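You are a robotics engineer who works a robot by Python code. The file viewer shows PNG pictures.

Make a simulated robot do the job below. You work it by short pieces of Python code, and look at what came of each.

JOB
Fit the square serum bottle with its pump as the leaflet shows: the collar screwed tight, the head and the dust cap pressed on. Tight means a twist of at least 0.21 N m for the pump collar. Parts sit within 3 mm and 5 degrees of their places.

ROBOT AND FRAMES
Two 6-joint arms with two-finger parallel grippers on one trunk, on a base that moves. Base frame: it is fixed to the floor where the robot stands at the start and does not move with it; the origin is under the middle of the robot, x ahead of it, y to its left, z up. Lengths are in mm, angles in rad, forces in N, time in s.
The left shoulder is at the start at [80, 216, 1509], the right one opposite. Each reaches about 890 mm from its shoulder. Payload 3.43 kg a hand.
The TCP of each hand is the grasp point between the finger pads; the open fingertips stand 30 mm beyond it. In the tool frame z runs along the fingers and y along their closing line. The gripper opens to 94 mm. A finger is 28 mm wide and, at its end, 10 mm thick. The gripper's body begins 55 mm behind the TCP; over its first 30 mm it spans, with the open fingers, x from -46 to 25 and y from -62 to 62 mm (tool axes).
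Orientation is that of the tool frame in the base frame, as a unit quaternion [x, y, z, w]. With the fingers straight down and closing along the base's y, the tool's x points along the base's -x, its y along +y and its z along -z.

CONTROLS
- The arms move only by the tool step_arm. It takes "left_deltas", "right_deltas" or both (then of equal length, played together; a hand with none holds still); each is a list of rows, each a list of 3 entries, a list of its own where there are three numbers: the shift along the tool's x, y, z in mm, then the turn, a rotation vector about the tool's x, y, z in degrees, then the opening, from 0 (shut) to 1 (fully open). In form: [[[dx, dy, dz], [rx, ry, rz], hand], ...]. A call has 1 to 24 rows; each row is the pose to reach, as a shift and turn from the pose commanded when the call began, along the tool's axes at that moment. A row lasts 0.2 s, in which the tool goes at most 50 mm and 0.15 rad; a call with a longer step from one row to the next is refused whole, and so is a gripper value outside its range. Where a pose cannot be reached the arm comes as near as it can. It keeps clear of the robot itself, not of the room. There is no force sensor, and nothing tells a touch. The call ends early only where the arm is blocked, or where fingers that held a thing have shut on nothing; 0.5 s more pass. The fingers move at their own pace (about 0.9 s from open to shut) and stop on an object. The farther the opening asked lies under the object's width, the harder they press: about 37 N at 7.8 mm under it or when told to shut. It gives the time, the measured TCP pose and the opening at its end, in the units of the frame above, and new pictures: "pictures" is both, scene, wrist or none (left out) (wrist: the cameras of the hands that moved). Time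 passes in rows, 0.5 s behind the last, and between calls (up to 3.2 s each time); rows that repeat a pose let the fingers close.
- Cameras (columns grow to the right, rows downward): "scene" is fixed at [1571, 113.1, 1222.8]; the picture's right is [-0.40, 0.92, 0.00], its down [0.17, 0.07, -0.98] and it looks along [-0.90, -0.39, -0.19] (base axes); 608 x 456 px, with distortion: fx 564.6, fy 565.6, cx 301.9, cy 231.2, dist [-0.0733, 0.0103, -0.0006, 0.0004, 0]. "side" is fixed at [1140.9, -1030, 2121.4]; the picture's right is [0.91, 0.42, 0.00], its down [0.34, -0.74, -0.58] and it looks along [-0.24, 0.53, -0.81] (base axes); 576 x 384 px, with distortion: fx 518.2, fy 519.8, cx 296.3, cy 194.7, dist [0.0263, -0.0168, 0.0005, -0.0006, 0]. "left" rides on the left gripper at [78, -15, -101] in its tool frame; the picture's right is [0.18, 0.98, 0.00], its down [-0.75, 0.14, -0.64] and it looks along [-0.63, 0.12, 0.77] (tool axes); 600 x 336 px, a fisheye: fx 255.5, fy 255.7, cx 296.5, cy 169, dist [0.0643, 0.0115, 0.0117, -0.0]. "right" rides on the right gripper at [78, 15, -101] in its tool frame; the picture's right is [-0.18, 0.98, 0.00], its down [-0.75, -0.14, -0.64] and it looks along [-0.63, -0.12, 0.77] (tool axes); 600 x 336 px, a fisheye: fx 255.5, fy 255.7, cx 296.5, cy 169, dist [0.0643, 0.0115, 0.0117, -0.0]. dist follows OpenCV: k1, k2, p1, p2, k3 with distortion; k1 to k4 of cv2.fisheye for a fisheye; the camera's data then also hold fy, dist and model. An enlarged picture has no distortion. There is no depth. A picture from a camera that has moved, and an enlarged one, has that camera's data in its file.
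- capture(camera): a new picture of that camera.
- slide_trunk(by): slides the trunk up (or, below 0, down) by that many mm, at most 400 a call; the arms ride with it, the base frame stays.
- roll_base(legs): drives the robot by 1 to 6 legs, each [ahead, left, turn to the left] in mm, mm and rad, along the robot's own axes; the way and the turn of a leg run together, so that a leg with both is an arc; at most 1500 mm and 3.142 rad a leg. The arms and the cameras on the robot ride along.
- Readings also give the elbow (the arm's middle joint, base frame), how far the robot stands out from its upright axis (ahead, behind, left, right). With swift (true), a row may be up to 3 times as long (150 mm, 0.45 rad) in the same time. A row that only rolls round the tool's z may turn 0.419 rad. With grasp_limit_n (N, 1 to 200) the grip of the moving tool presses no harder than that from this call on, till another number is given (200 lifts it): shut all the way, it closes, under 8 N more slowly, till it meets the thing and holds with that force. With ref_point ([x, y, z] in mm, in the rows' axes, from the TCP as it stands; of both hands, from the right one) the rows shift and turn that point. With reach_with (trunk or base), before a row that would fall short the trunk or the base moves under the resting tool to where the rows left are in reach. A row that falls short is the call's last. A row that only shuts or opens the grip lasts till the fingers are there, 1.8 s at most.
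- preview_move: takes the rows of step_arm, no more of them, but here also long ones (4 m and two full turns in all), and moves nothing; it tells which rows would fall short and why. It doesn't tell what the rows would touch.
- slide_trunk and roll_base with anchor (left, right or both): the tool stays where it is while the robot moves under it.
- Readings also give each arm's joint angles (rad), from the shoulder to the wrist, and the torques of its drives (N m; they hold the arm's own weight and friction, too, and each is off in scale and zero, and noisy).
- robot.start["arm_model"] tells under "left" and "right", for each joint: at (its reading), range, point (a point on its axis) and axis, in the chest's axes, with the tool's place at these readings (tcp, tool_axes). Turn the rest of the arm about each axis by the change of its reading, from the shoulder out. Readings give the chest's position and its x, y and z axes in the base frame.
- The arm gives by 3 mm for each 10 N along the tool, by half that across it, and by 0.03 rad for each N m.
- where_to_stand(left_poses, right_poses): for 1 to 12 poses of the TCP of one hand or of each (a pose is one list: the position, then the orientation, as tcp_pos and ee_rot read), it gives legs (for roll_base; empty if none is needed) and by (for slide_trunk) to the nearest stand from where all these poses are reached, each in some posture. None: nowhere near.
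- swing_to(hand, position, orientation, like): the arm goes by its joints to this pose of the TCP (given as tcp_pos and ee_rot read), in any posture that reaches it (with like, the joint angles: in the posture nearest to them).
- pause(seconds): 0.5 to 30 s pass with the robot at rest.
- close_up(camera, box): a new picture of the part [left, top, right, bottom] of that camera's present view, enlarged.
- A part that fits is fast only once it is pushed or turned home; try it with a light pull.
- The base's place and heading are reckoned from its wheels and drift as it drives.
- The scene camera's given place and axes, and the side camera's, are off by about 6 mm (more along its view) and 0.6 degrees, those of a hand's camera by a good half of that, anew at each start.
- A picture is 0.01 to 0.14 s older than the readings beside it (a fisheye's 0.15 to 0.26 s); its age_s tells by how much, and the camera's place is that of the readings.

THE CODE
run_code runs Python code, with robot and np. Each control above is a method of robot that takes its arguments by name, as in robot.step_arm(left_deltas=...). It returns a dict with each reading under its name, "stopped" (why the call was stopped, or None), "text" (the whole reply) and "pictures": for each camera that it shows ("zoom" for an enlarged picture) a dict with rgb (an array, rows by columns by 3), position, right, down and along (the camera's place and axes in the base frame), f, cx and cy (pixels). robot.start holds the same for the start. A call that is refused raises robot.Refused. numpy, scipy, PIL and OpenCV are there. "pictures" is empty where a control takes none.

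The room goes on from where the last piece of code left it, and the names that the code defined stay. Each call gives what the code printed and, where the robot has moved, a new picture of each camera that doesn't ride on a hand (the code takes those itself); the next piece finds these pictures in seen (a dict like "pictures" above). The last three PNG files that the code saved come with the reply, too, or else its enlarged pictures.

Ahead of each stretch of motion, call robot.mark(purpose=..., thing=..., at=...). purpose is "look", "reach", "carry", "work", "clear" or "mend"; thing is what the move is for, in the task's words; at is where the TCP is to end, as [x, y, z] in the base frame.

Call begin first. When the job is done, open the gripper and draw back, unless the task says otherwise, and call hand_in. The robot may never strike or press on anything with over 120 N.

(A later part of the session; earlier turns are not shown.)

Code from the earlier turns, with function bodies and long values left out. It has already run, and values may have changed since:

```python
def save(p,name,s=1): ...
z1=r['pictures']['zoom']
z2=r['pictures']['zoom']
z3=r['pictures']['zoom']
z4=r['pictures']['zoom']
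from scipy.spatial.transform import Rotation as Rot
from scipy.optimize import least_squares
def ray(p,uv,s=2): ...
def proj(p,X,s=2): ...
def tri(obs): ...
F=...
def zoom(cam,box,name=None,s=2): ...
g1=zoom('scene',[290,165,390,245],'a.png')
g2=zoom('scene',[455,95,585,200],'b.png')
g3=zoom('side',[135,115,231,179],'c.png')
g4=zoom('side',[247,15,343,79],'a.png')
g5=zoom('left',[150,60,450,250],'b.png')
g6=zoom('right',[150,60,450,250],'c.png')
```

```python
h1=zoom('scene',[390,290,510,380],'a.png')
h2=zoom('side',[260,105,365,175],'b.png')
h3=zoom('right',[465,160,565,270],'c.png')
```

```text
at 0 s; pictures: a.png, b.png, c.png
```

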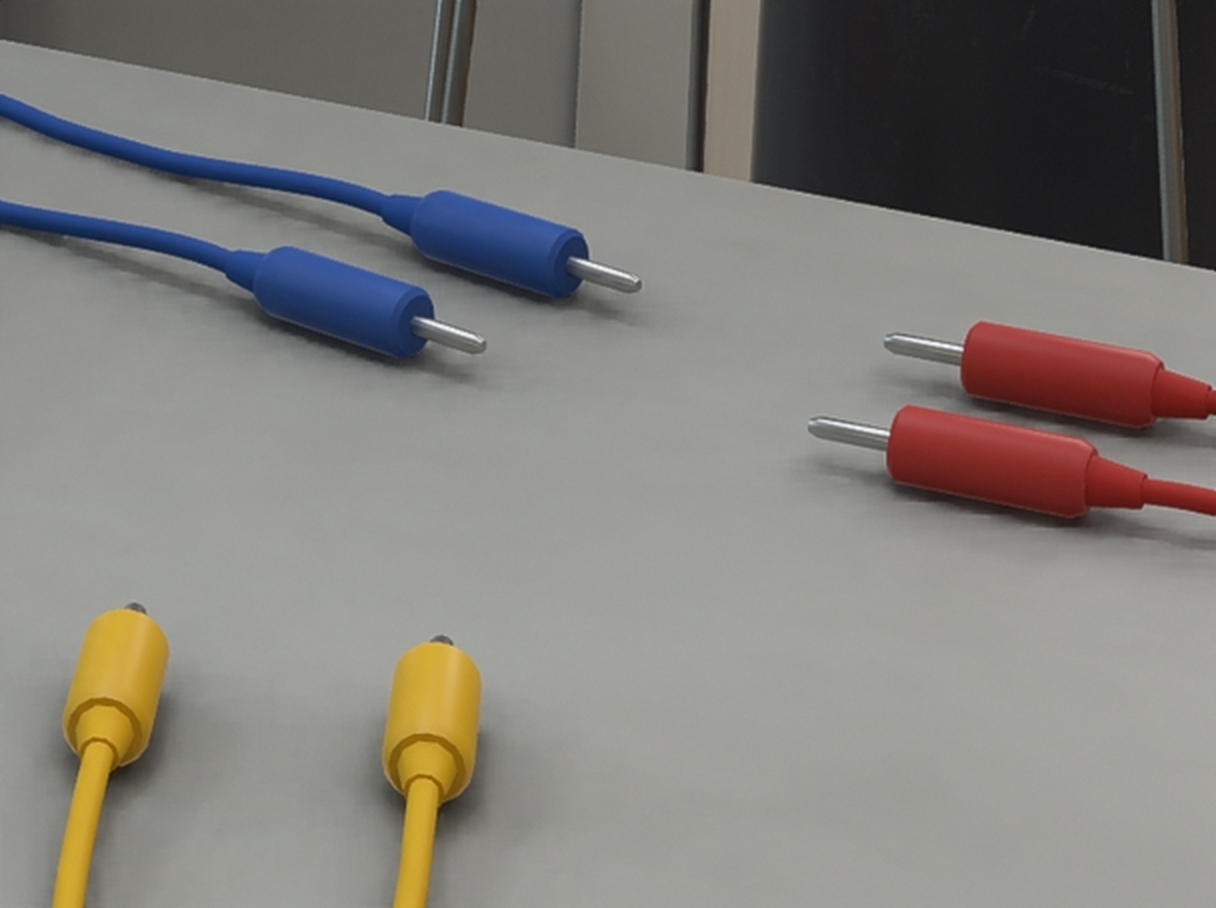

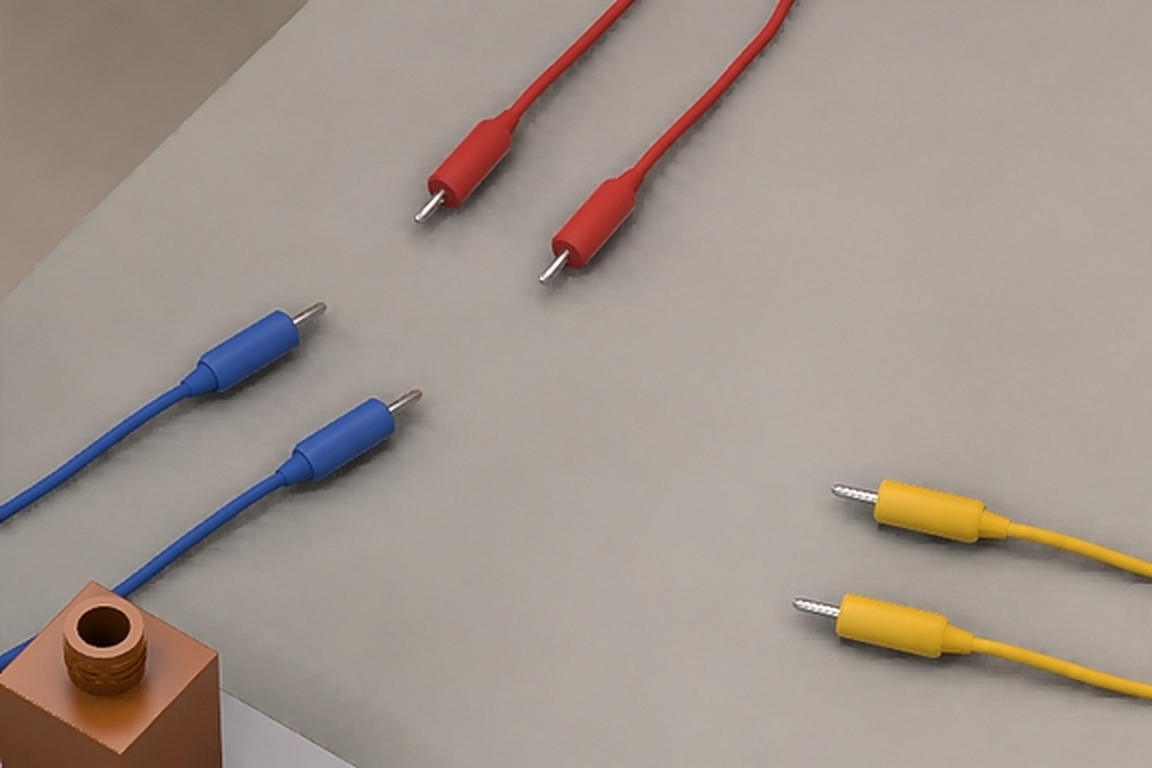

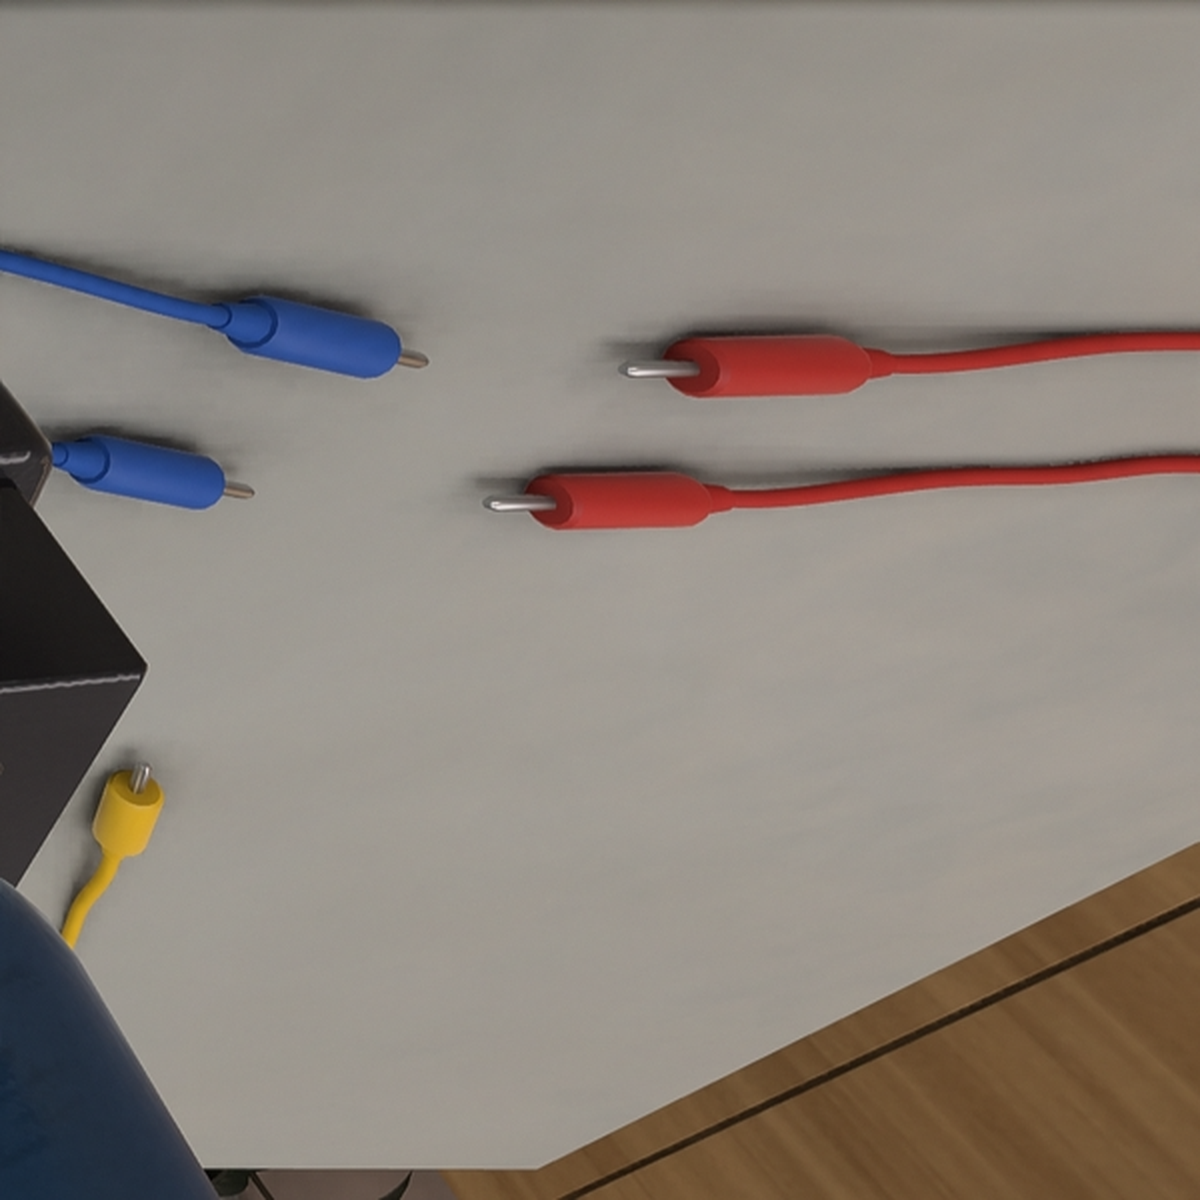

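```python
def ortho(M):
    U,_,Vt=np.linalg.svd(M);return U@Vt
def camR(p): return ortho(np.stack([p['right'],p['down'],p['along']],1))
R0=Rot.from_quat([0,1,0,0]).as_matrix()
print(robot.start['right_ee_rot'],robot.start['left_ee_rot'])
NOM={'scene':(z3['position'].copy(),camR(z3)),'side':(z1['position'].copy(),camR(z1)),
 'left':(np.array([78,-15,-101.]),R0.T@camR(g5)),'right':(np.array([78,15,-101.]),R0.T@camR(g6))}
ST={'L0':(np.array(robot.start['left_tcp_pos']),R0,94.1),'R0':(np.array(robot.start['right_tcp_pos']),R0,94.)}
for g in (z2,g5): g['st']='L0'
for g in (h3,g6): g['st']='R0'
OBS=[] # (pic, uv, kind, key, state, sigma)
def W(k,*o,sig=1.2):
    for p,uv in o: OBS.append((p,uv,'w',k,None,sig))
def T(p,st,sig=1.2,**kw):
    for k,uv in kw.items(): OBS.append((p,uv,'t',k,st,sig*(3 if k[0]=='f' else 1)))
for k,o in F.items(): W(k,*o,sig=1.5)
W('bl1',(h1,(640,285)),(h2,(325,305)),(h3,(428,361)),(g5,(350,208)))
W('bl2',(h1,(485,346)),(h2,(421,393)),(h3,(254,493)),(g5,(299,305)))
W('rd1',(h1,(884,342)),(h2,(417,220)),(h3,(620,369)),(g5,(462,263)))
W('rd2',(h1,(809,425)),(h2,(542,281)),(h3,(485,503)),(g5,(436,368)))
W('ye1',(h2,(833,490)),(h3,(143,767)),(g5,(339,567)))
# tool pts: name = type + xsign + ysign ; a: inner screw, b: outer screw, r: rail bottom, t: rail top, f: finger tip
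T(g1,'R0',bmm=(335,311),amp=(641,328),bmp=(733,332),fmm=(316,787),fpm=(367,762),fmp=(789,828),rmm=(299,358),tmm=(299,254),rmp=(776,382),tmp=(777,273),tpp=(855,250))
T(g2,'L0',bmm=(370,290),amm=(472,291),amp=(731,292),bmp=(840,292),tmm=(327,233),tmp=(890,232),rmm=(324,342),rmp=(885,345),fmm=(297,797),fmp=(849,821))
T(g3,'R0',bmm=(524,407),amm=(566,351),bmp=(709,168),rmm=(507,455),tpm=(315,327),fmp=(752,398))
T(g4,'L0',bmm=(601,335),amm=(633,290),rmm=(583,384),tmm=(586,314),tpm=(399,262),fmp=(709,428),fpp=(607,398))
T(g5,'L0',sig=2,bpm=(114,797),apm=(378,828),app=(949,894),bpp=(1159,918),fpm=(311,379),fmm=(312,527),fpp=(887,482),fmp=(830,607))
T(g6,'R0',sig=2,bpm=(103,979),apm=(295,958),app=(816,901),bpp=(1056,874),fpm=(314,529),fmm=(367,644),fpp=(866,431),fmp=(864,572))
G0=dict(xs=22,y1=22,y2=40,zs=-57,xr=21,yr=48,zr=-48,zt=-67,xf=13,yf=0,zf=30)
def tpt(k,G,op):
    sx=1 if k[1]=='p' else -1; sy=1 if k[2]=='p' else -1
    if k[0]=='a': return np.array([sx*G['xs'],sy*G['y1'],G['zs']])
    if k[0]=='b': return np.array([sx*G['xs'],sy*G['y2'],G['zs']])
    if k[0]=='r': return np.array([sx*G['xr'],sy*G['yr'],G['zr']])
    if k[0]=='t': return np.array([sx*G['xr'],sy*G['yr'],G['zt']])
    if k[0]=='f': return np.array([sx*G['xf'],sy*(op/2+G['yf']),G['zf']])
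SAMEZ=[['b_fr','b_fl','b_nl','b_nr'],['n_fr','n_fl','n_nl','n_nr'],['bl1','bl2','rd1','rd2','ye1']]
SOL={}
def pose_of(p,S=None):
    S=S or SOL
    c,R=S['cam'][p['cam']]
    if p['cam'] in('left','right'):
        t,Rt=S['st'][p['st']] if p['st'] in S['st'] else ST[p['st']][:2]
        return t+Rt@c,Rt@R
    return c,R
def P(p,X,S=None,s=2):
    c,R=pose_of(p,S);d=(np.asarray(X,float)-c)@R
    return (np.stack([p['cx']+p['f']*d[...,0]/d[...,2],p['cy']+p['f']*d[...,1]/d[...,2]],-1)+0.5)*s-0.5
def RAY(p,uv,s=2):
    c,R=pose_of(p);u=(uv[0]+0.5)/s-0.5; v=(uv[1]+0.5)/s-0.5
    d=R@np.array([(u-p['cx'])/p['f'],(v-p['cy'])/p['f'],1]);return c,d/np.linalg.norm(d)
def TRI(*obs):
    A=np.zeros((3,3));b=np.zeros(3);R=[]
    for o in obs:
        c,d=RAY(*o);M=np.eye(3)-np.outer(d,d);A+=M;b+=M@c;R.append((c,M))
    X=np.linalg.solve(A,b)
    return X.round(2),[round(float(np.linalg.norm(M@(X-c))),2) for c,M in R]
def ATZ(p,uv,z):
    c,d=RAY(p,uv);return (c+d*(z-c[2])/d[2]).round(2)
def BA(verbose=True):
    cams=list(NOM);sts=sorted({o[4] for o in OBS if o[4]}|{o[0]['st'] for o in OBS if o[0]['cam'] in('left','right')});wk=list(dict.fromkeys(o[3] for o in OBS if o[2]=='w'));gk=list(G0)
    x0=np.concatenate([np.zeros(6*(len(cams)+len(sts))),[G0[k] for k in gk]]+[tri([(o[0],o[1]) for o in OBS if o[2]=='w' and o[3]==k])[0] for k in wk])
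    def un(x):
        S={'cam':{},'st':{}};i=0;pr=[]
        for c in cams:
            S['cam'][c]=(NOM[c][0]+x[i:i+3],Rot.from_rotvec(x[i+3:i+6]/1000).as_matrix()@NOM[c][1])
            k=1 if c in('scene','side') else .6
            pr+=list(x[i:i+3]/(7*k))+list(x[i+3:i+6]/(10*k));i+=6
        for s in sts:
            S['st'][s]=(ST[s][0]+x[i:i+3],Rot.from_rotvec(x[i+3:i+6]/1000).as_matrix()@ST[s][1])
            sp,sr=STSIG.get(s,(0.7,3))
            pr+=list(x[i:i+3]/np.array(sp))+list(x[i+3:i+6]/np.array(sr));i+=6
        S['G']=dict(zip(gk,x[i:i+len(gk)]));i+=len(gk)
        pr+=[(S['G']['zf']-30)/.3,S['G']['yf']/.5]
        S['w']={k:x[i+3*j:i+3*j+3] for j,k in enumerate(wk)}
        for g in SAMEZ:
            zz=np.array([S['w'][k][2] for k in g]);pr+=list((zz-zz.mean())/.4)
        return S,pr
    def f(x):
        S,pr=un(x);r=[]
        for p,uv,kind,k,st,sig in OBS:
            X=S['w'][k] if kind=='w' else S['st'][st][0]+S['st'][st][1]@tpt(k,S['G'],ST[st][2])
            r+=list((P(p,X,S)-uv)/sig)
        return np.array(r+pr)
    s=least_squares(f,x0,loss='soft_l1',f_scale=2,max_nfev=60)
    S,_=un(s.x);SOL.clear();SOL.update(S)
    r=f(s.x)[:2*len(OBS)].reshape(-1,2)
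    if verbose:
        print('rms',np.sqrt((r**2).mean()))
        for o,rr in zip(OBS,r):
            if np.abs(rr).max()>2.2: print('out',o[0]['cam'],o[3],o[4],(rr*o[5]).round(1))
        for j,c in enumerate(cams+sts): print(c,s.x[6*j:6*j+6].round(1))
        print({k:round(v,1) for k,v in S['G'].items()})
        for k,v in S['w'].items(): print(k,v.round(1))
STSIG={}
np.set_printoptions(suppress=True,precision=3)
BA()
```

```text
[0.0, 1.0, 0.0, 0.0] [0.0, 1.0, 0.0, 0.0]
rms 0.6956000837721518
out left bl2 None [2.7 1.5]
out scene tmp R0 [-0.7  3.4]
out scene tmp L0 [ 3.4 -0.7]
out side tpm R0 [-0.5  3.2]
scene [ 9.   4.3 -4.7  1.8 -9.1 -0.2]
side [-2.3 -3.   1.8  3.2 -1.8 -0.1]
left [-3.3 -1.5 -3.  -1.1  2.8 -0.8]
right [ 6.8  0.2 -3.4  3.6  1.9  5.7]
L0 [-0.2 -0.3 -0.5  1.2 -0.3  1.4]
R0 [ 0.1  0.3  0.5  1.8 -0.4 -1.4]
{'xs': np.float64(24.3), 'y1': np.float64(21.6), 'y2': np.float64(39.3), 'zs': np.float64(-63.9), 'xr': np.float64(23.2), 'yr': np.float64(47.1), 'zr': np.float64(-54.8), 'zt': np.float64(-74.3), 'xf': np.float64(13.7), 'yf': np.float64(0.7), 'zf': np.float64(30.0)}
neck [ 684.  -220.1  988.5]
b_fr [ 700.7 -244.2  972.2]
b_fl [ 708.4 -203.5  972.3]
b_nl [ 667.9 -195.5  972.1]
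b_nr [ 660.3 -235.9  972.5]
n_fr [ 723.1 -278.2  911.3]
n_fl [ 742.2 -180.9  911.3]
n_nl [ 645.2 -161.5  911.3]
n_nr [ 626.6 -259.4  911.3]
n_flb [ 740.3 -181.4  880.9]
pump [ 839.1 -270.2 1000.6]
stand [ 839.2 -270.4  933.2]
head [ 803.4 -255.2  898.9]
collar [ 933.1 -215.3  908.7]
cap [ 850.8 -179.6  919.7]
bl1 [647.4 -10.5 886.2]
bl2 [687.  -29.5 886.1]
rd1 [658.5  30.9 885.9]
rd2 [701.8  24.3 885.9]
ye1 [809.9 -14.2 886.1]
at 0 s; pictures: none, as the robot has not moved
```

```python
import cv2
KK={'scene':(np.array([[564.6,0,301.9],[0,565.6,231.2],[0,0,1]]),np.array([-0.0733,0.0103,-0.0006,0.0004,0])),
'side':(np.array([[518.2,0,296.3],[0,519.8,194.7],[0,0,1]]),np.array([0.0263,-0.0168,0.0005,-0.0006,0]))}
CUR={'left':'L0','right':'R0'}
def rawpx(cam,X):
    c,R=pose_of({'cam':cam,'st':CUR.get(cam)});d=(np.asarray(X,float)-c)@R
    if cam in KK:
        return cv2.projectPoints(d.reshape(1,1,3),np.zeros(3),np.zeros(3),*KK[cam])[0].ravel(),KK[cam][0][0,0]/d[2]
    r=np.hypot(d[0],d[1]);th=np.arctan2(r,d[2]);td=th*(1+.0643*th**2+.0115*th**4+.0117*th**6)
    return np.array([296.5,169])+255.6*td*d[:2]/r,255.6/np.linalg.norm(d)
def look(cam,X,h,name=None):
    uv,k=rawpx(cam,X);hh=h*k/2;asp={'scene':4/3,'side':1.5}.get(cam,1)
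    Wd,H={'scene':(608,456),'side':(576,384)}.get(cam,(600,336))
    z=zoom(cam,[max(0,uv[0]-hh*asp),max(0,uv[1]-hh),min(Wd,uv[0]+hh*asp),min(H,uv[1]+hh)],name)
    if cam in CUR: z['st']=CUR[cam]
    return z
p1=look('scene',[839,-270,962],90,'a.png')
p2=look('side',[825,-262,940],110,'b.png')
p3=look('scene',[803,-255,892],40,'c.png')
print(p1['f'],p2['f'],p3['f'])
# table edge
for uv in [(0,40),(1216,270)]: print(ATZ(h1,uv,879.5))
for uv in [(0,297),(308,0)]: print(ATZ(h2,uv,879.5))
```

```text
4333.9 5058.2 8582.4
[ 536.03 -151.98  879.5 ]
[580.95  78.43 879.5 ]
[556.89 -42.84 879.5 ]
[586.64 106.71 879.5 ]
at 0 s; pictures: a.png, b.png, c.png
```

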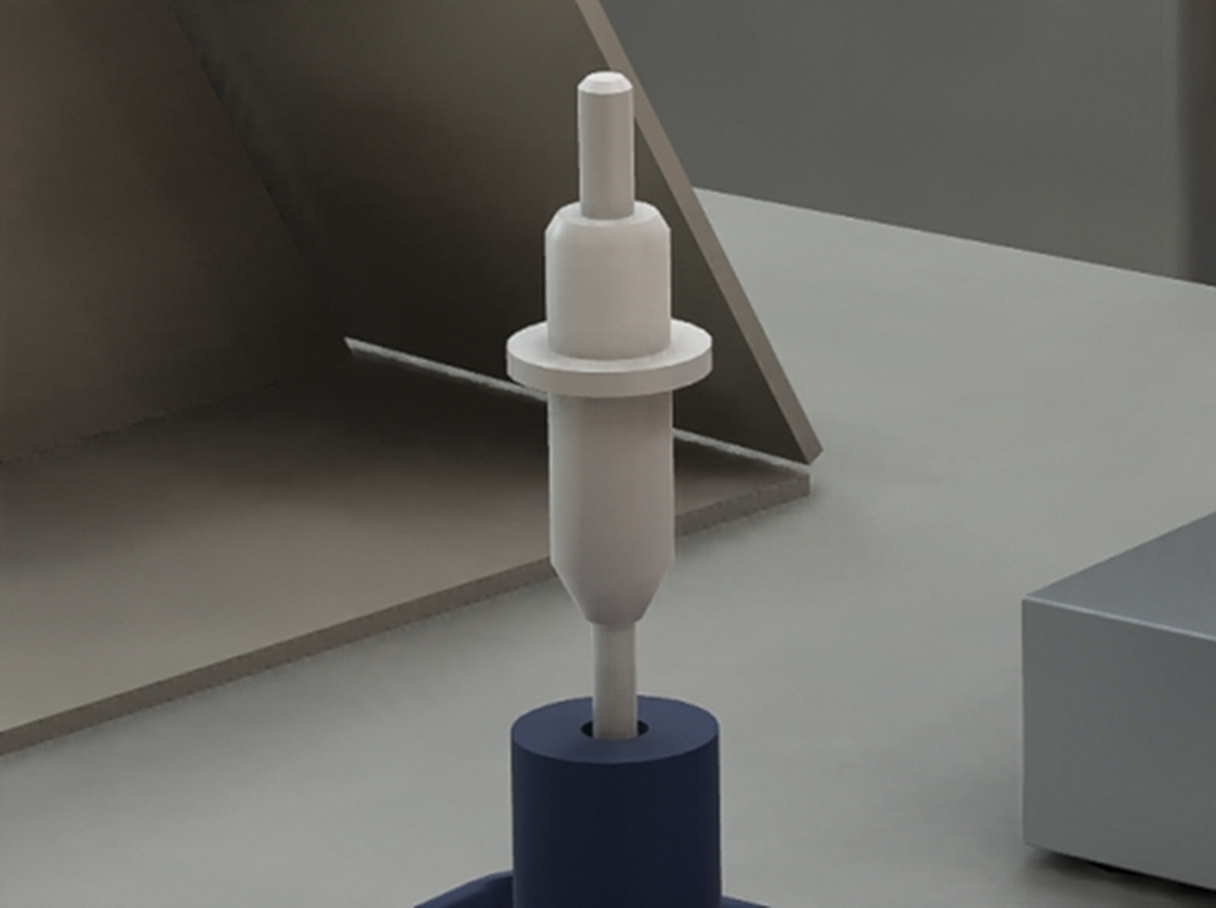

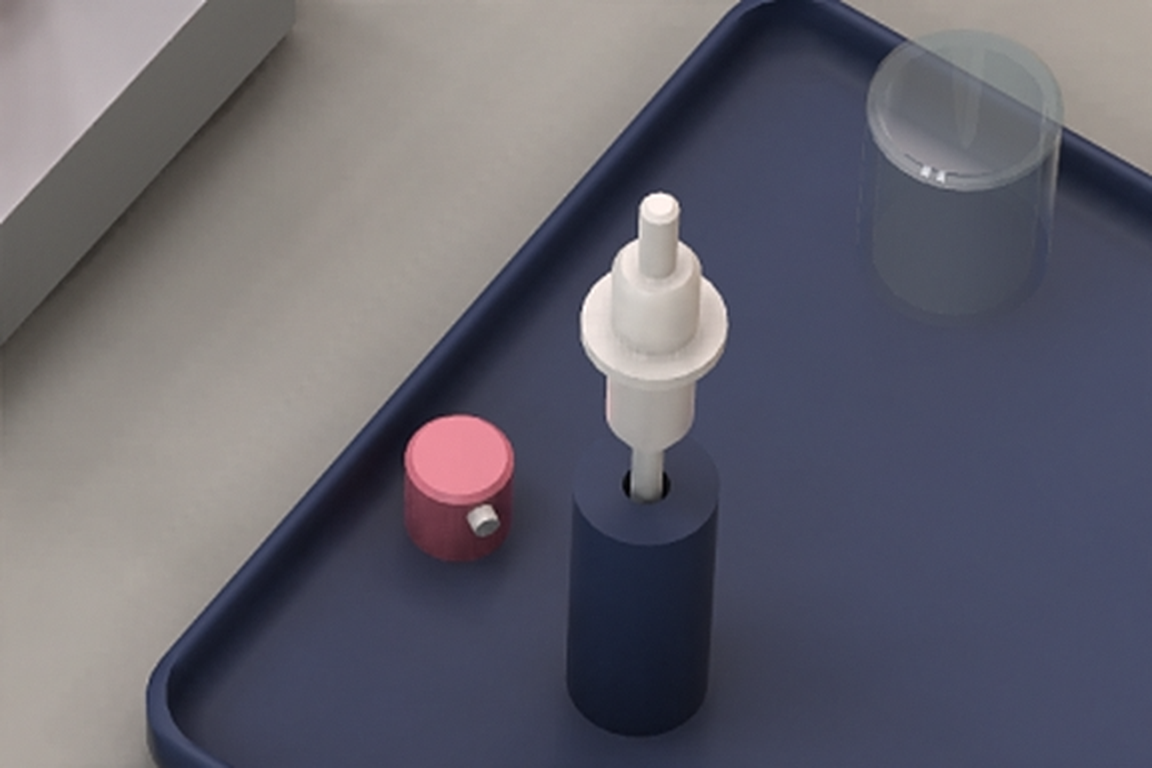

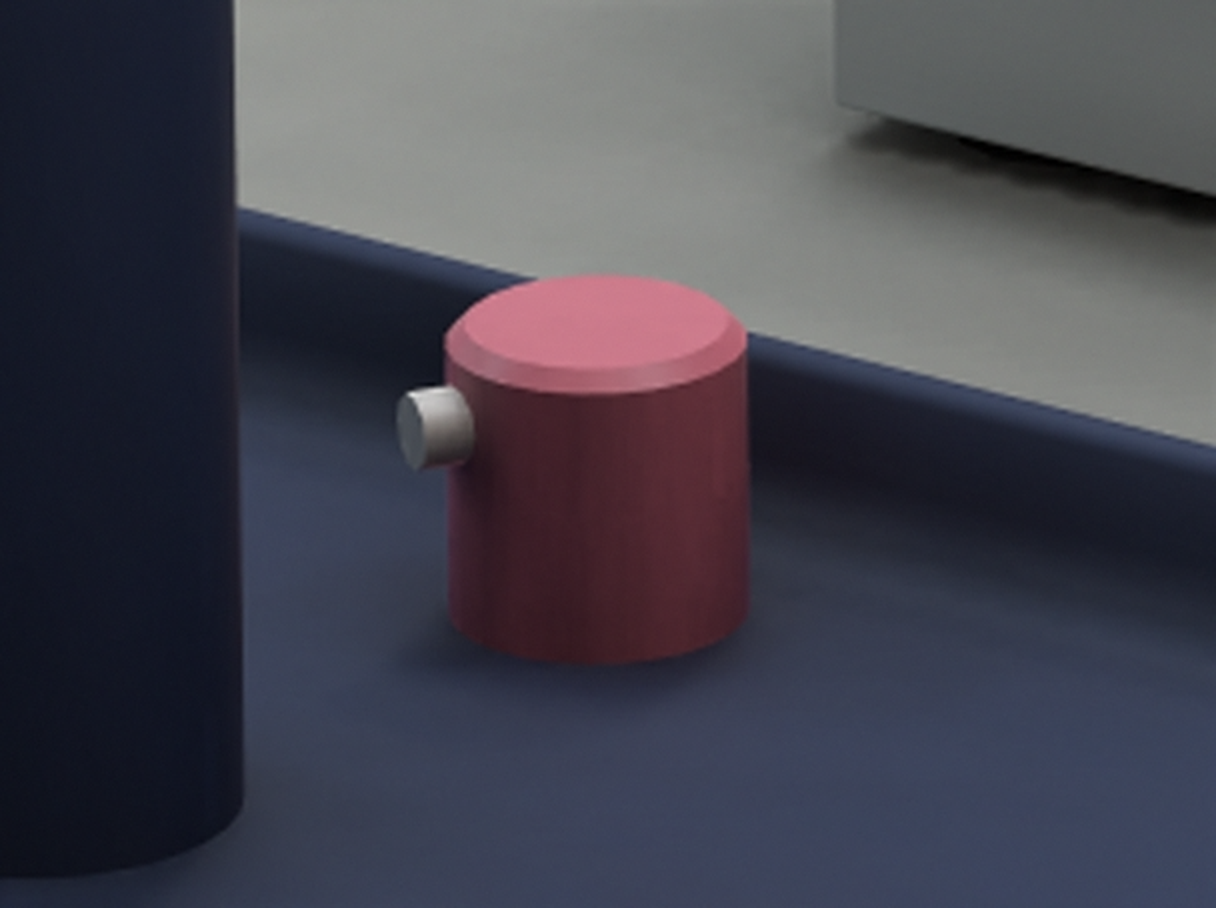

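```python
def mmpx(p,X):
    c,R=pose_of(p);return ((np.asarray(X)-c)@R)[2]/p['f']/2
def ONAX(p,uv,xy):
    c,d=RAY(p,uv);t=((np.asarray(xy[:2])-c[:2])@d[:2])/(d[:2]@d[:2]);return (c+t*d).round(2)
print('top',TRI((p1,(605,78)),(p2,(660,206))))
print('flange top',TRI((p1,(609.5,344)),(p2,(655,321))))
print('stand top',TRI((p1,(615,729)),(p2,(646,485))))
k=mmpx(p1,[839,-270,970]);print('dia stem',55*k,'body',124*k,'flange',206*k,'tube',42*k,'hole',66*k)
for n,uv in dict(bodytop=(607,212),cham=(607,235),flb=(610,367),cone=(612,560),coneb=(614,617)).items(): print(n,ONAX(p1,uv,[839.2,-270.3]))
H,_=TRI((p3,(596,321)),(p2,(460,455)));N,e=TRI((p3,(409,430)),(p2,(487,524)));print(H,N,e,np.degrees(np.arctan2(*(N-H)[1::-1])),np.linalg.norm((N-H)[:2]))
k=mmpx(p3,H);print('head dia',303*k,ONAX(p3,(599,607),H))
k=mmpx(z4,[684,-220,988]);print('neck',117*k,'inner',79*k,'thread',124*k)
C=[933.1,-215.3,908.7];k=mmpx(z3,C);print('collar',155*k,'upper',125*k,'hole',69*k,ONAX(z3,(425,714),C),ONAX(z3,(427,807),C))
C=[850.8,-179.6,919.7];k=mmpx(z3,C);print('cap',142*k)
a1=zoom('scene',[85,140,295,320],'a.png');a2=zoom('side',[60,170,300,370],'b.png')
```

```text
top (array([ 839.24, -270.13, 1000.79]), [0.1, 0.1])
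flange top (array([ 839.3 , -270.03,  973.43]), [0.08, 0.08])
stand top (array([ 839.19, -270.13,  933.1 ]), [0.07, 0.07])
dia stem 5.498854110711813 body 12.397416540513905 flange 20.59570812375697 tube 4.199124957270839 hole 6.598624932854175
bodytop [ 839.1  -270.12  987.06]
cham [ 839.12 -270.15  984.69]
flb [ 839.08 -270.06  971.03]
cone [ 839.12 -270.15  950.9 ]
coneb [ 839.07 -270.05  944.92]
[ 803.76 -255.16  899.34] [ 811.43 -262.22  895.03] [0.23, 0.23] -42.62861734550494 10.424610304467011
head dia 15.996769347438713 [ 803.74 -255.12  883.39]
neck 20.224106943159388 inner 13.655593577005057 thread 21.434096247450977
collar 29.338223951162302 upper 23.65985802513089 hole 13.060241629872252 [ 933.15 -215.39  902.27] [ 933.09 -215.28  883.38]
cap 28.884169494462903
at 0 s; pictures: a.png, b.png
```

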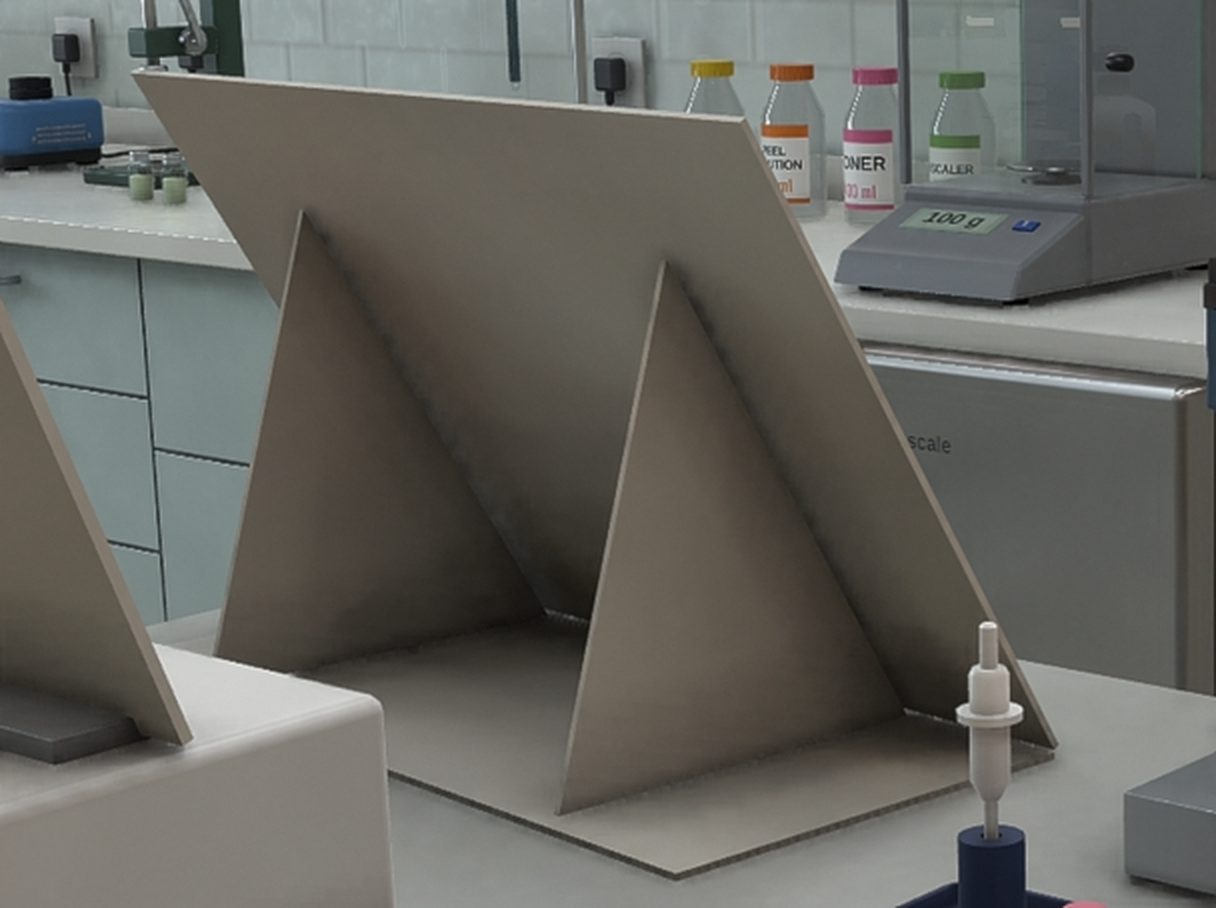

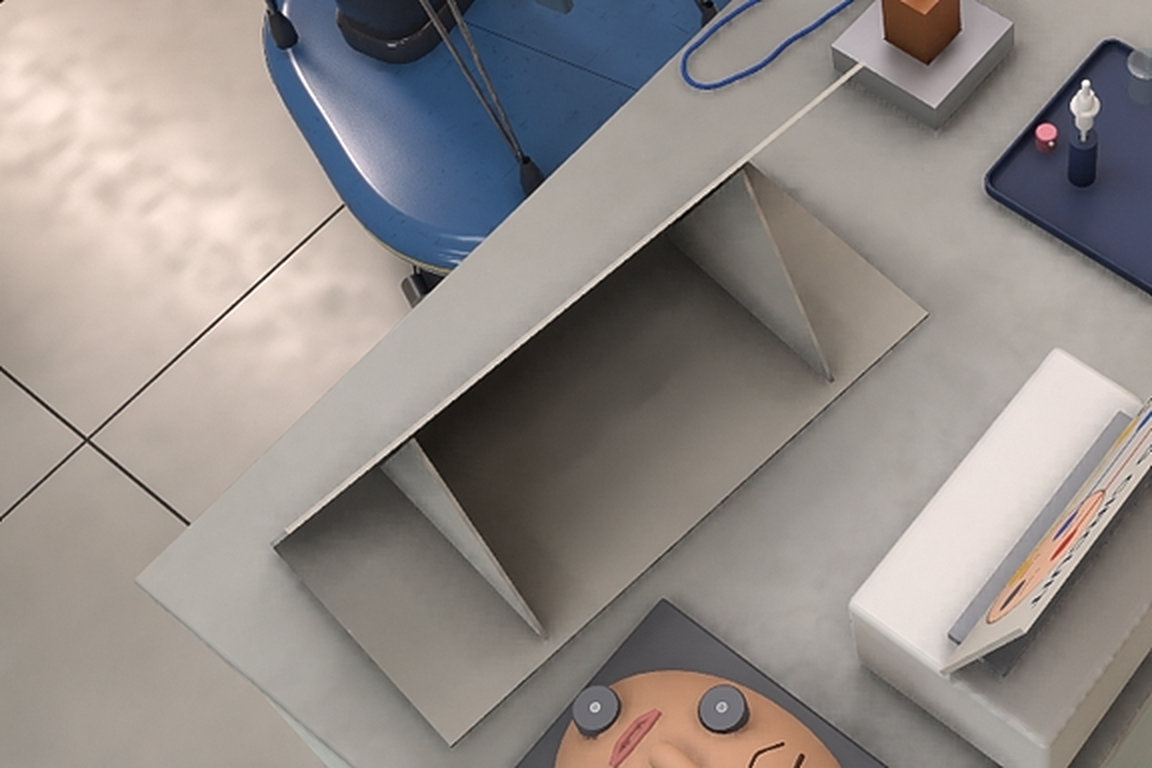

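```python
print('leaf top near',TRI((a1,(743,120)),(a2,(863,64))),'far',TRI((a1,(135,72)),(a2,(286,531))),'bottom',ATZ(a1,(1055,750),882),ATZ(a1,(678,876),882))
AM=robot.start['arm_model']
def FK(h,q):
    m=AM[h];R=np.eye(3);t=np.zeros(3);pts=[]
    for i in range(7):
        p=np.array(m['point'][i]);a=np.array(m['axis'][i]);pts.append(R@p+t)
        Ri=Rot.from_rotvec(a*(q[i]-m['at'][i])).as_matrix()
        t=t+R@(p-Ri@p);R=R@Ri
    return R@np.array(m['tcp'])+t,R@np.array(m['tool_axes']).T,np.array(pts)
def Ry(yaw): return Rot.from_euler('z',yaw,degrees=True).as_matrix()@R0
def IK(h,X,R,chest,hd=0,q0=None):
    Rc=Rot.from_euler('z',hd).as_matrix();Xc=Rc.T@(np.array(X)-chest);Rr=Rc.T@R;m=AM[h];idx=[0,1,3,4,5,6]
    def f(v):
        q=np.zeros(7);q[idx]=v;t,Rt,_=FK(h,q);return np.r_[t-Xc,300*Rot.from_matrix(Rt@Rr.T).as_rotvec()]
    rg=np.array(m['range'])[idx];q0=np.array(m['at'] if q0 is None else q0)
    s=least_squares(f,q0[idx],bounds=(rg[:,0],rg[:,1]));q=np.zeros(7);q[idx]=s.x
    return q.round(2),round(float(np.linalg.norm(s.fun)),1),(Rc@FK(h,q)[2][3]+chest).round(0)
PO={'pump':[839,-270,1006],'pumpup':[839,-270,1075],'pumpover':[684,-220,1125],'collar':[933,-215,917],'collaron':[684,-220,1006],'head':[804,-255,916],'capover':[684,-220,1075]}
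print(robot.where_to_stand(right_poses=[v+[0,1,0,0] for v in PO.values()])['text'])
for ch in ([150,0,1250],[200,0,1250],[200,30,1300],[230,30,1330]):
    print(ch)
    for k,v in PO.items(): print('  ',k,*IK('right',v,R0,np.array(ch)))
b1=zoom('side',[90,110,300,260],'a.png');b2=zoom('right',[0,0,600,336],'b.png');b2['st']='R0'
```

```text
leaf top near (array([ 747.4 , -410.8 , 1143.04]), [0.72, 0.72]) far (array([ 615.39, -807.19, 1143.69]), [0.01, 0.01]) bottom [ 601.49 -365.08  882.  ] [ 787.99 -420.96  882.  ]
legs: None
by: None
[150, 0, 1250]
   pump [ 0.09  1.03  0.    0.98  0.   -2.01 -0.09] 25.5 [ 559. -245. 1096.]
   pumpup [ 0.09  1.27  0.    0.71  0.   -2.01 -0.09] 47.4 [ 585. -247. 1178.]
   pumpover [ 0.01  0.59  0.    1.87 -0.   -2.01 -0.01] 203.2 [ 462. -218.  970.]
   collar [-0.    1.29  0.    0.22  0.   -1.46  0.  ] 25.8 [ 588. -215. 1184.]
   collaron [ 0.01  0.42  0.    1.88  0.   -2.01 -0.01] 130.5 [ 412. -217.  935.]
   head [ 0.07  0.76  0.    1.26  0.   -2.01 -0.07] 7.3 [ 506. -234. 1013.]
   capover [ 0.01  0.5   0.    1.9   0.   -2.01 -0.01] 173.7 [ 437. -218.  950.]
[200, 0, 1250]
   pump [ 0.1   0.9   0.    1.18  0.   -2.01 -0.1 ] 68.3 [ 585. -245. 1054.]
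   pumpup [ 0.1   1.29  0.    0.65  0.   -2.01 -0.1 ] 95.3 [ 636. -250. 1184.]
   pumpover [ 0.01  0.34  0.    2.2  -0.   -2.01 -0.01] 222.3 [ 436. -217.  921.]
   collar [-0.    1.06  0.    0.68  0.   -1.74  0.  ] 0.0 [ 614. -215. 1105.]
   collaron [ 0.01  0.22  0.    2.13  0.   -2.01 -0.01] 145.3 [ 396. -217.  905.]
   head [ 0.08  0.61  0.    1.46  0.   -2.01 -0.07] 39.0 [ 517. -233.  974.]
   capover [ 0.01  0.28  0.    2.19 -0.   -2.01 -0.01] 190.5 [ 415. -217.  912.]
[200, 30, 1300]
   pump [ 0.15  0.8   0.    1.26  0.   -2.01 -0.15] 38.1 [ 562. -228. 1074.]
   pumpup [ 0.15  0.98  0.    1.09  0.   -2.01 -0.15] 74.5 [ 597. -233. 1128.]
   pumpover [ 0.08  0.28  0.    2.18 -0.   -2.01 -0.08] 190.1 [ 417. -197.  963.]
   collar [ 0.04  1.08  0.    0.49  0.   -1.56 -0.04] 0.0 [ 616. -201. 1161.]
   collaron [ 0.08  0.2   0.    2.07  0.   -2.01 -0.08] 111.5 [ 389. -195.  953.]
   head [ 0.13  0.57  0.    1.44  0.   -2.01 -0.13] 4.2 [ 505. -215. 1015.]
   capover [ 0.08  0.24  0.    2.14 -0.   -2.01 -0.08] 157.5 [ 402. -196.  957.]
[230, 30, 1330]
   pump [ 0.16  0.66  0.    1.42  0.   -2.01 -0.16] 39.5 [ 557. -225. 1066.]
   pumpup [ 0.16  0.76  0.    1.37  0.   -2.01 -0.16] 81.5 [ 584. -229. 1094.]
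   pumpover [ 0.09  0.13  0.    2.3  -0.   -2.01 -0.09] 176.7 [ 394. -193.  976.]
   collar [ 0.05  0.89  0.    0.77  0.   -1.66 -0.05] 0.0 [ 614. -200. 1130.]
   collaron [ 0.09  0.09  0.    2.15  0.   -2.01 -0.09] 96.2 [ 379. -192.  973.]
   head [ 0.14  0.46  0.    1.54  0.   -2.   -0.14] 0.0 [ 503. -213. 1023.]
   capover [ 0.09  0.11  0.    2.24  0.   -2.01 -0.09] 143.1 [ 385. -192.  974.]
at 0 s; pictures: scene, side, a.png, b.png
```

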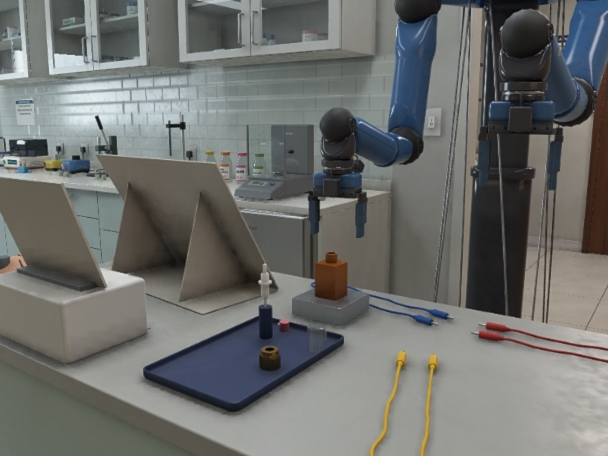

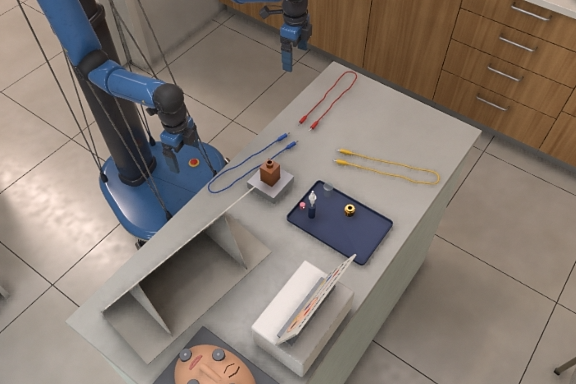

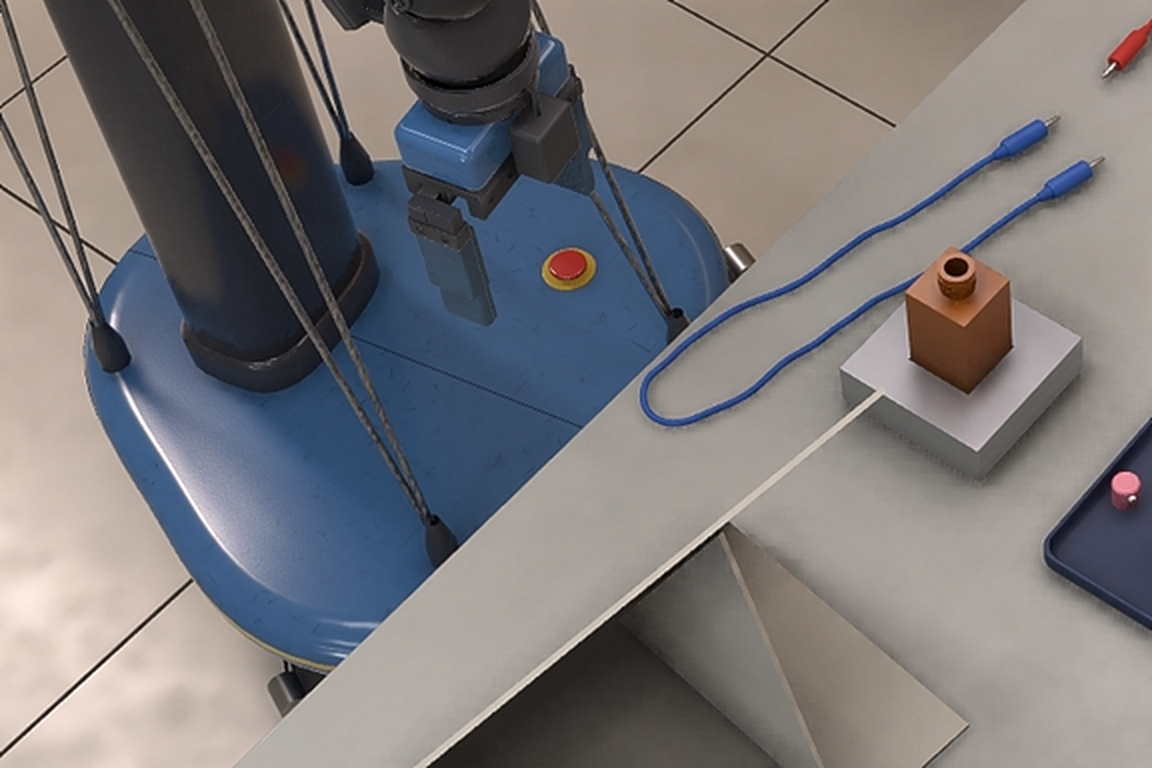

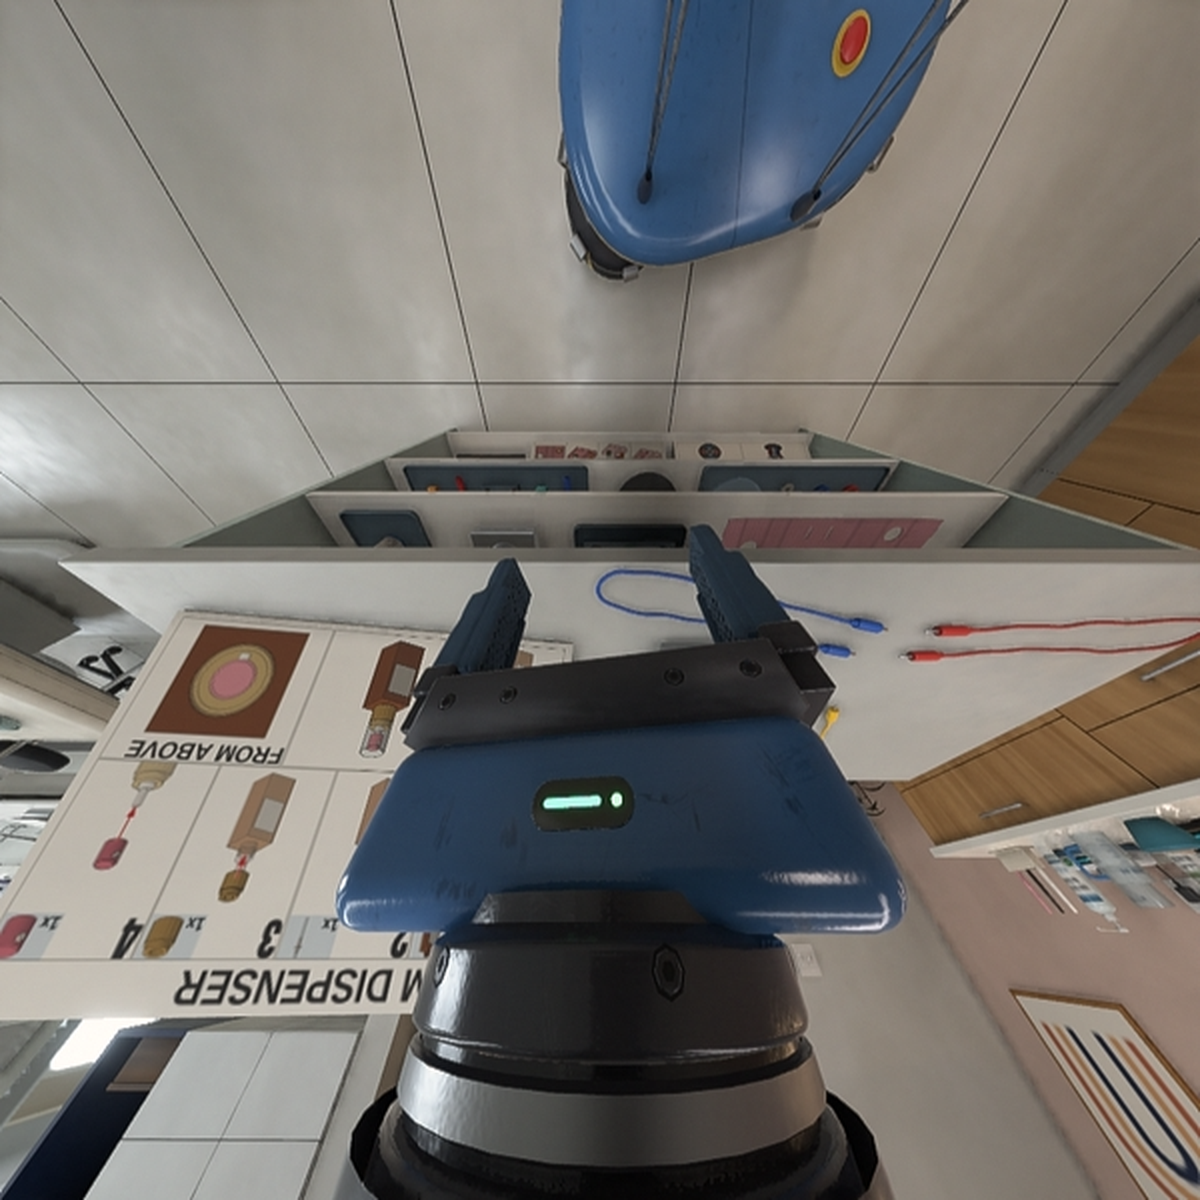

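```python
for uv in [(628,279),(638,272),(600,273),(577,255),(562,155),(815,225),(890,145)]: print('wheel',uv,ATZ(b2,uv,80))
for uv in [(660,264),(700,262),(760,243),(860,190),(915,90),(610,245),(575,190)]: print('shell',uv,ATZ(b2,uv,200),ATZ(b2,uv,260))
print('estop',TRI((b1,(567,264)),(b2,(853,40))),'anchor',TRI((b1,(437,520)),(b2,(648,175))))
for uv in [(452,430),(803,430)]: print('cab foot',ATZ(b2,uv,0))
for uv in [(62,562),(1190,563)]: print('edge',ATZ(b2,uv,879.5))
for uv in [(280,705),(745,250)]: print('wheel side',ATZ(b1,uv,80),ATZ(b1,uv,120))
sd=robot.start['pictures']['side'];sd['cam']='side'
for uv in [(334,61),(481,129)]: print('corner',ATZ(sd,np.array(uv)*2,879.5))
print('board',TRI((sd,(2*355,2*255)),({**robot.start['pictures']['scene'],'cam':'scene'},(2*58,2*183))))
b3=zoom('left',[0,0,600,336],'b.png');b3['st']='L0'
```

```text
wheel (628, 279) [ 216.86 -184.61   80.  ]
wheel (638, 272) [ 210.4 -159.5   80. ]
wheel (600, 273) [ 194.13 -249.64   80.  ]
wheel (577, 255) [ 156.25 -297.24   80.  ]
wheel (562, 155) [  22.61 -295.     80.  ]
wheel (815, 225) [218.47 238.4   80.  ]
wheel (890, 145) [140.99 358.26  80.  ]
shell (660, 264) [ 226.39 -127.15  200.  ] [ 235.54 -137.34  260.  ]
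shell (700, 262) [239.96 -44.8  200.  ] [248.21 -60.45 260.  ]
shell (760, 243) [238.01  74.29 200.  ] [246.39  50.73 260.  ]
shell (860, 190) [208.3  249.28 200.  ] [218.65 214.11 260.  ]
shell (915, 90) [119.01 301.13 200.  ] [135.28 262.53 260.  ]
shell (610, 245) [ 181.02 -225.89  200.  ] [ 193.18 -229.54  260.  ]
shell (575, 190) [ 103.18 -279.57  200.  ] [ 120.5  -279.66  260.  ]
estop (array([ 80.47, 146.65, 275.38]), [0.81, 0.81]) anchor (array([ 149.83, -159.47,  321.89]), [2.85, 2.85])
cab foot [ 429.12 -811.71    0.  ]
cab foot [661.38 362.57   0.  ]
edge [ 404.6 -808.2  879.5]
edge [610.82 234.37 879.5 ]
wheel side [   2.14 -264.43   80.  ] [  24.39 -279.48  120.  ]
wheel side [119.86 362.15  80.  ] [139.8  334.84 120.  ]
corner [640.28 381.83 879.5 ]
corner [1202.15  273.64  879.5 ]
board (array([1026.15, -479.2 , 1135.37]), [0.08, 0.08])
at 0 s; pictures: b.png
```

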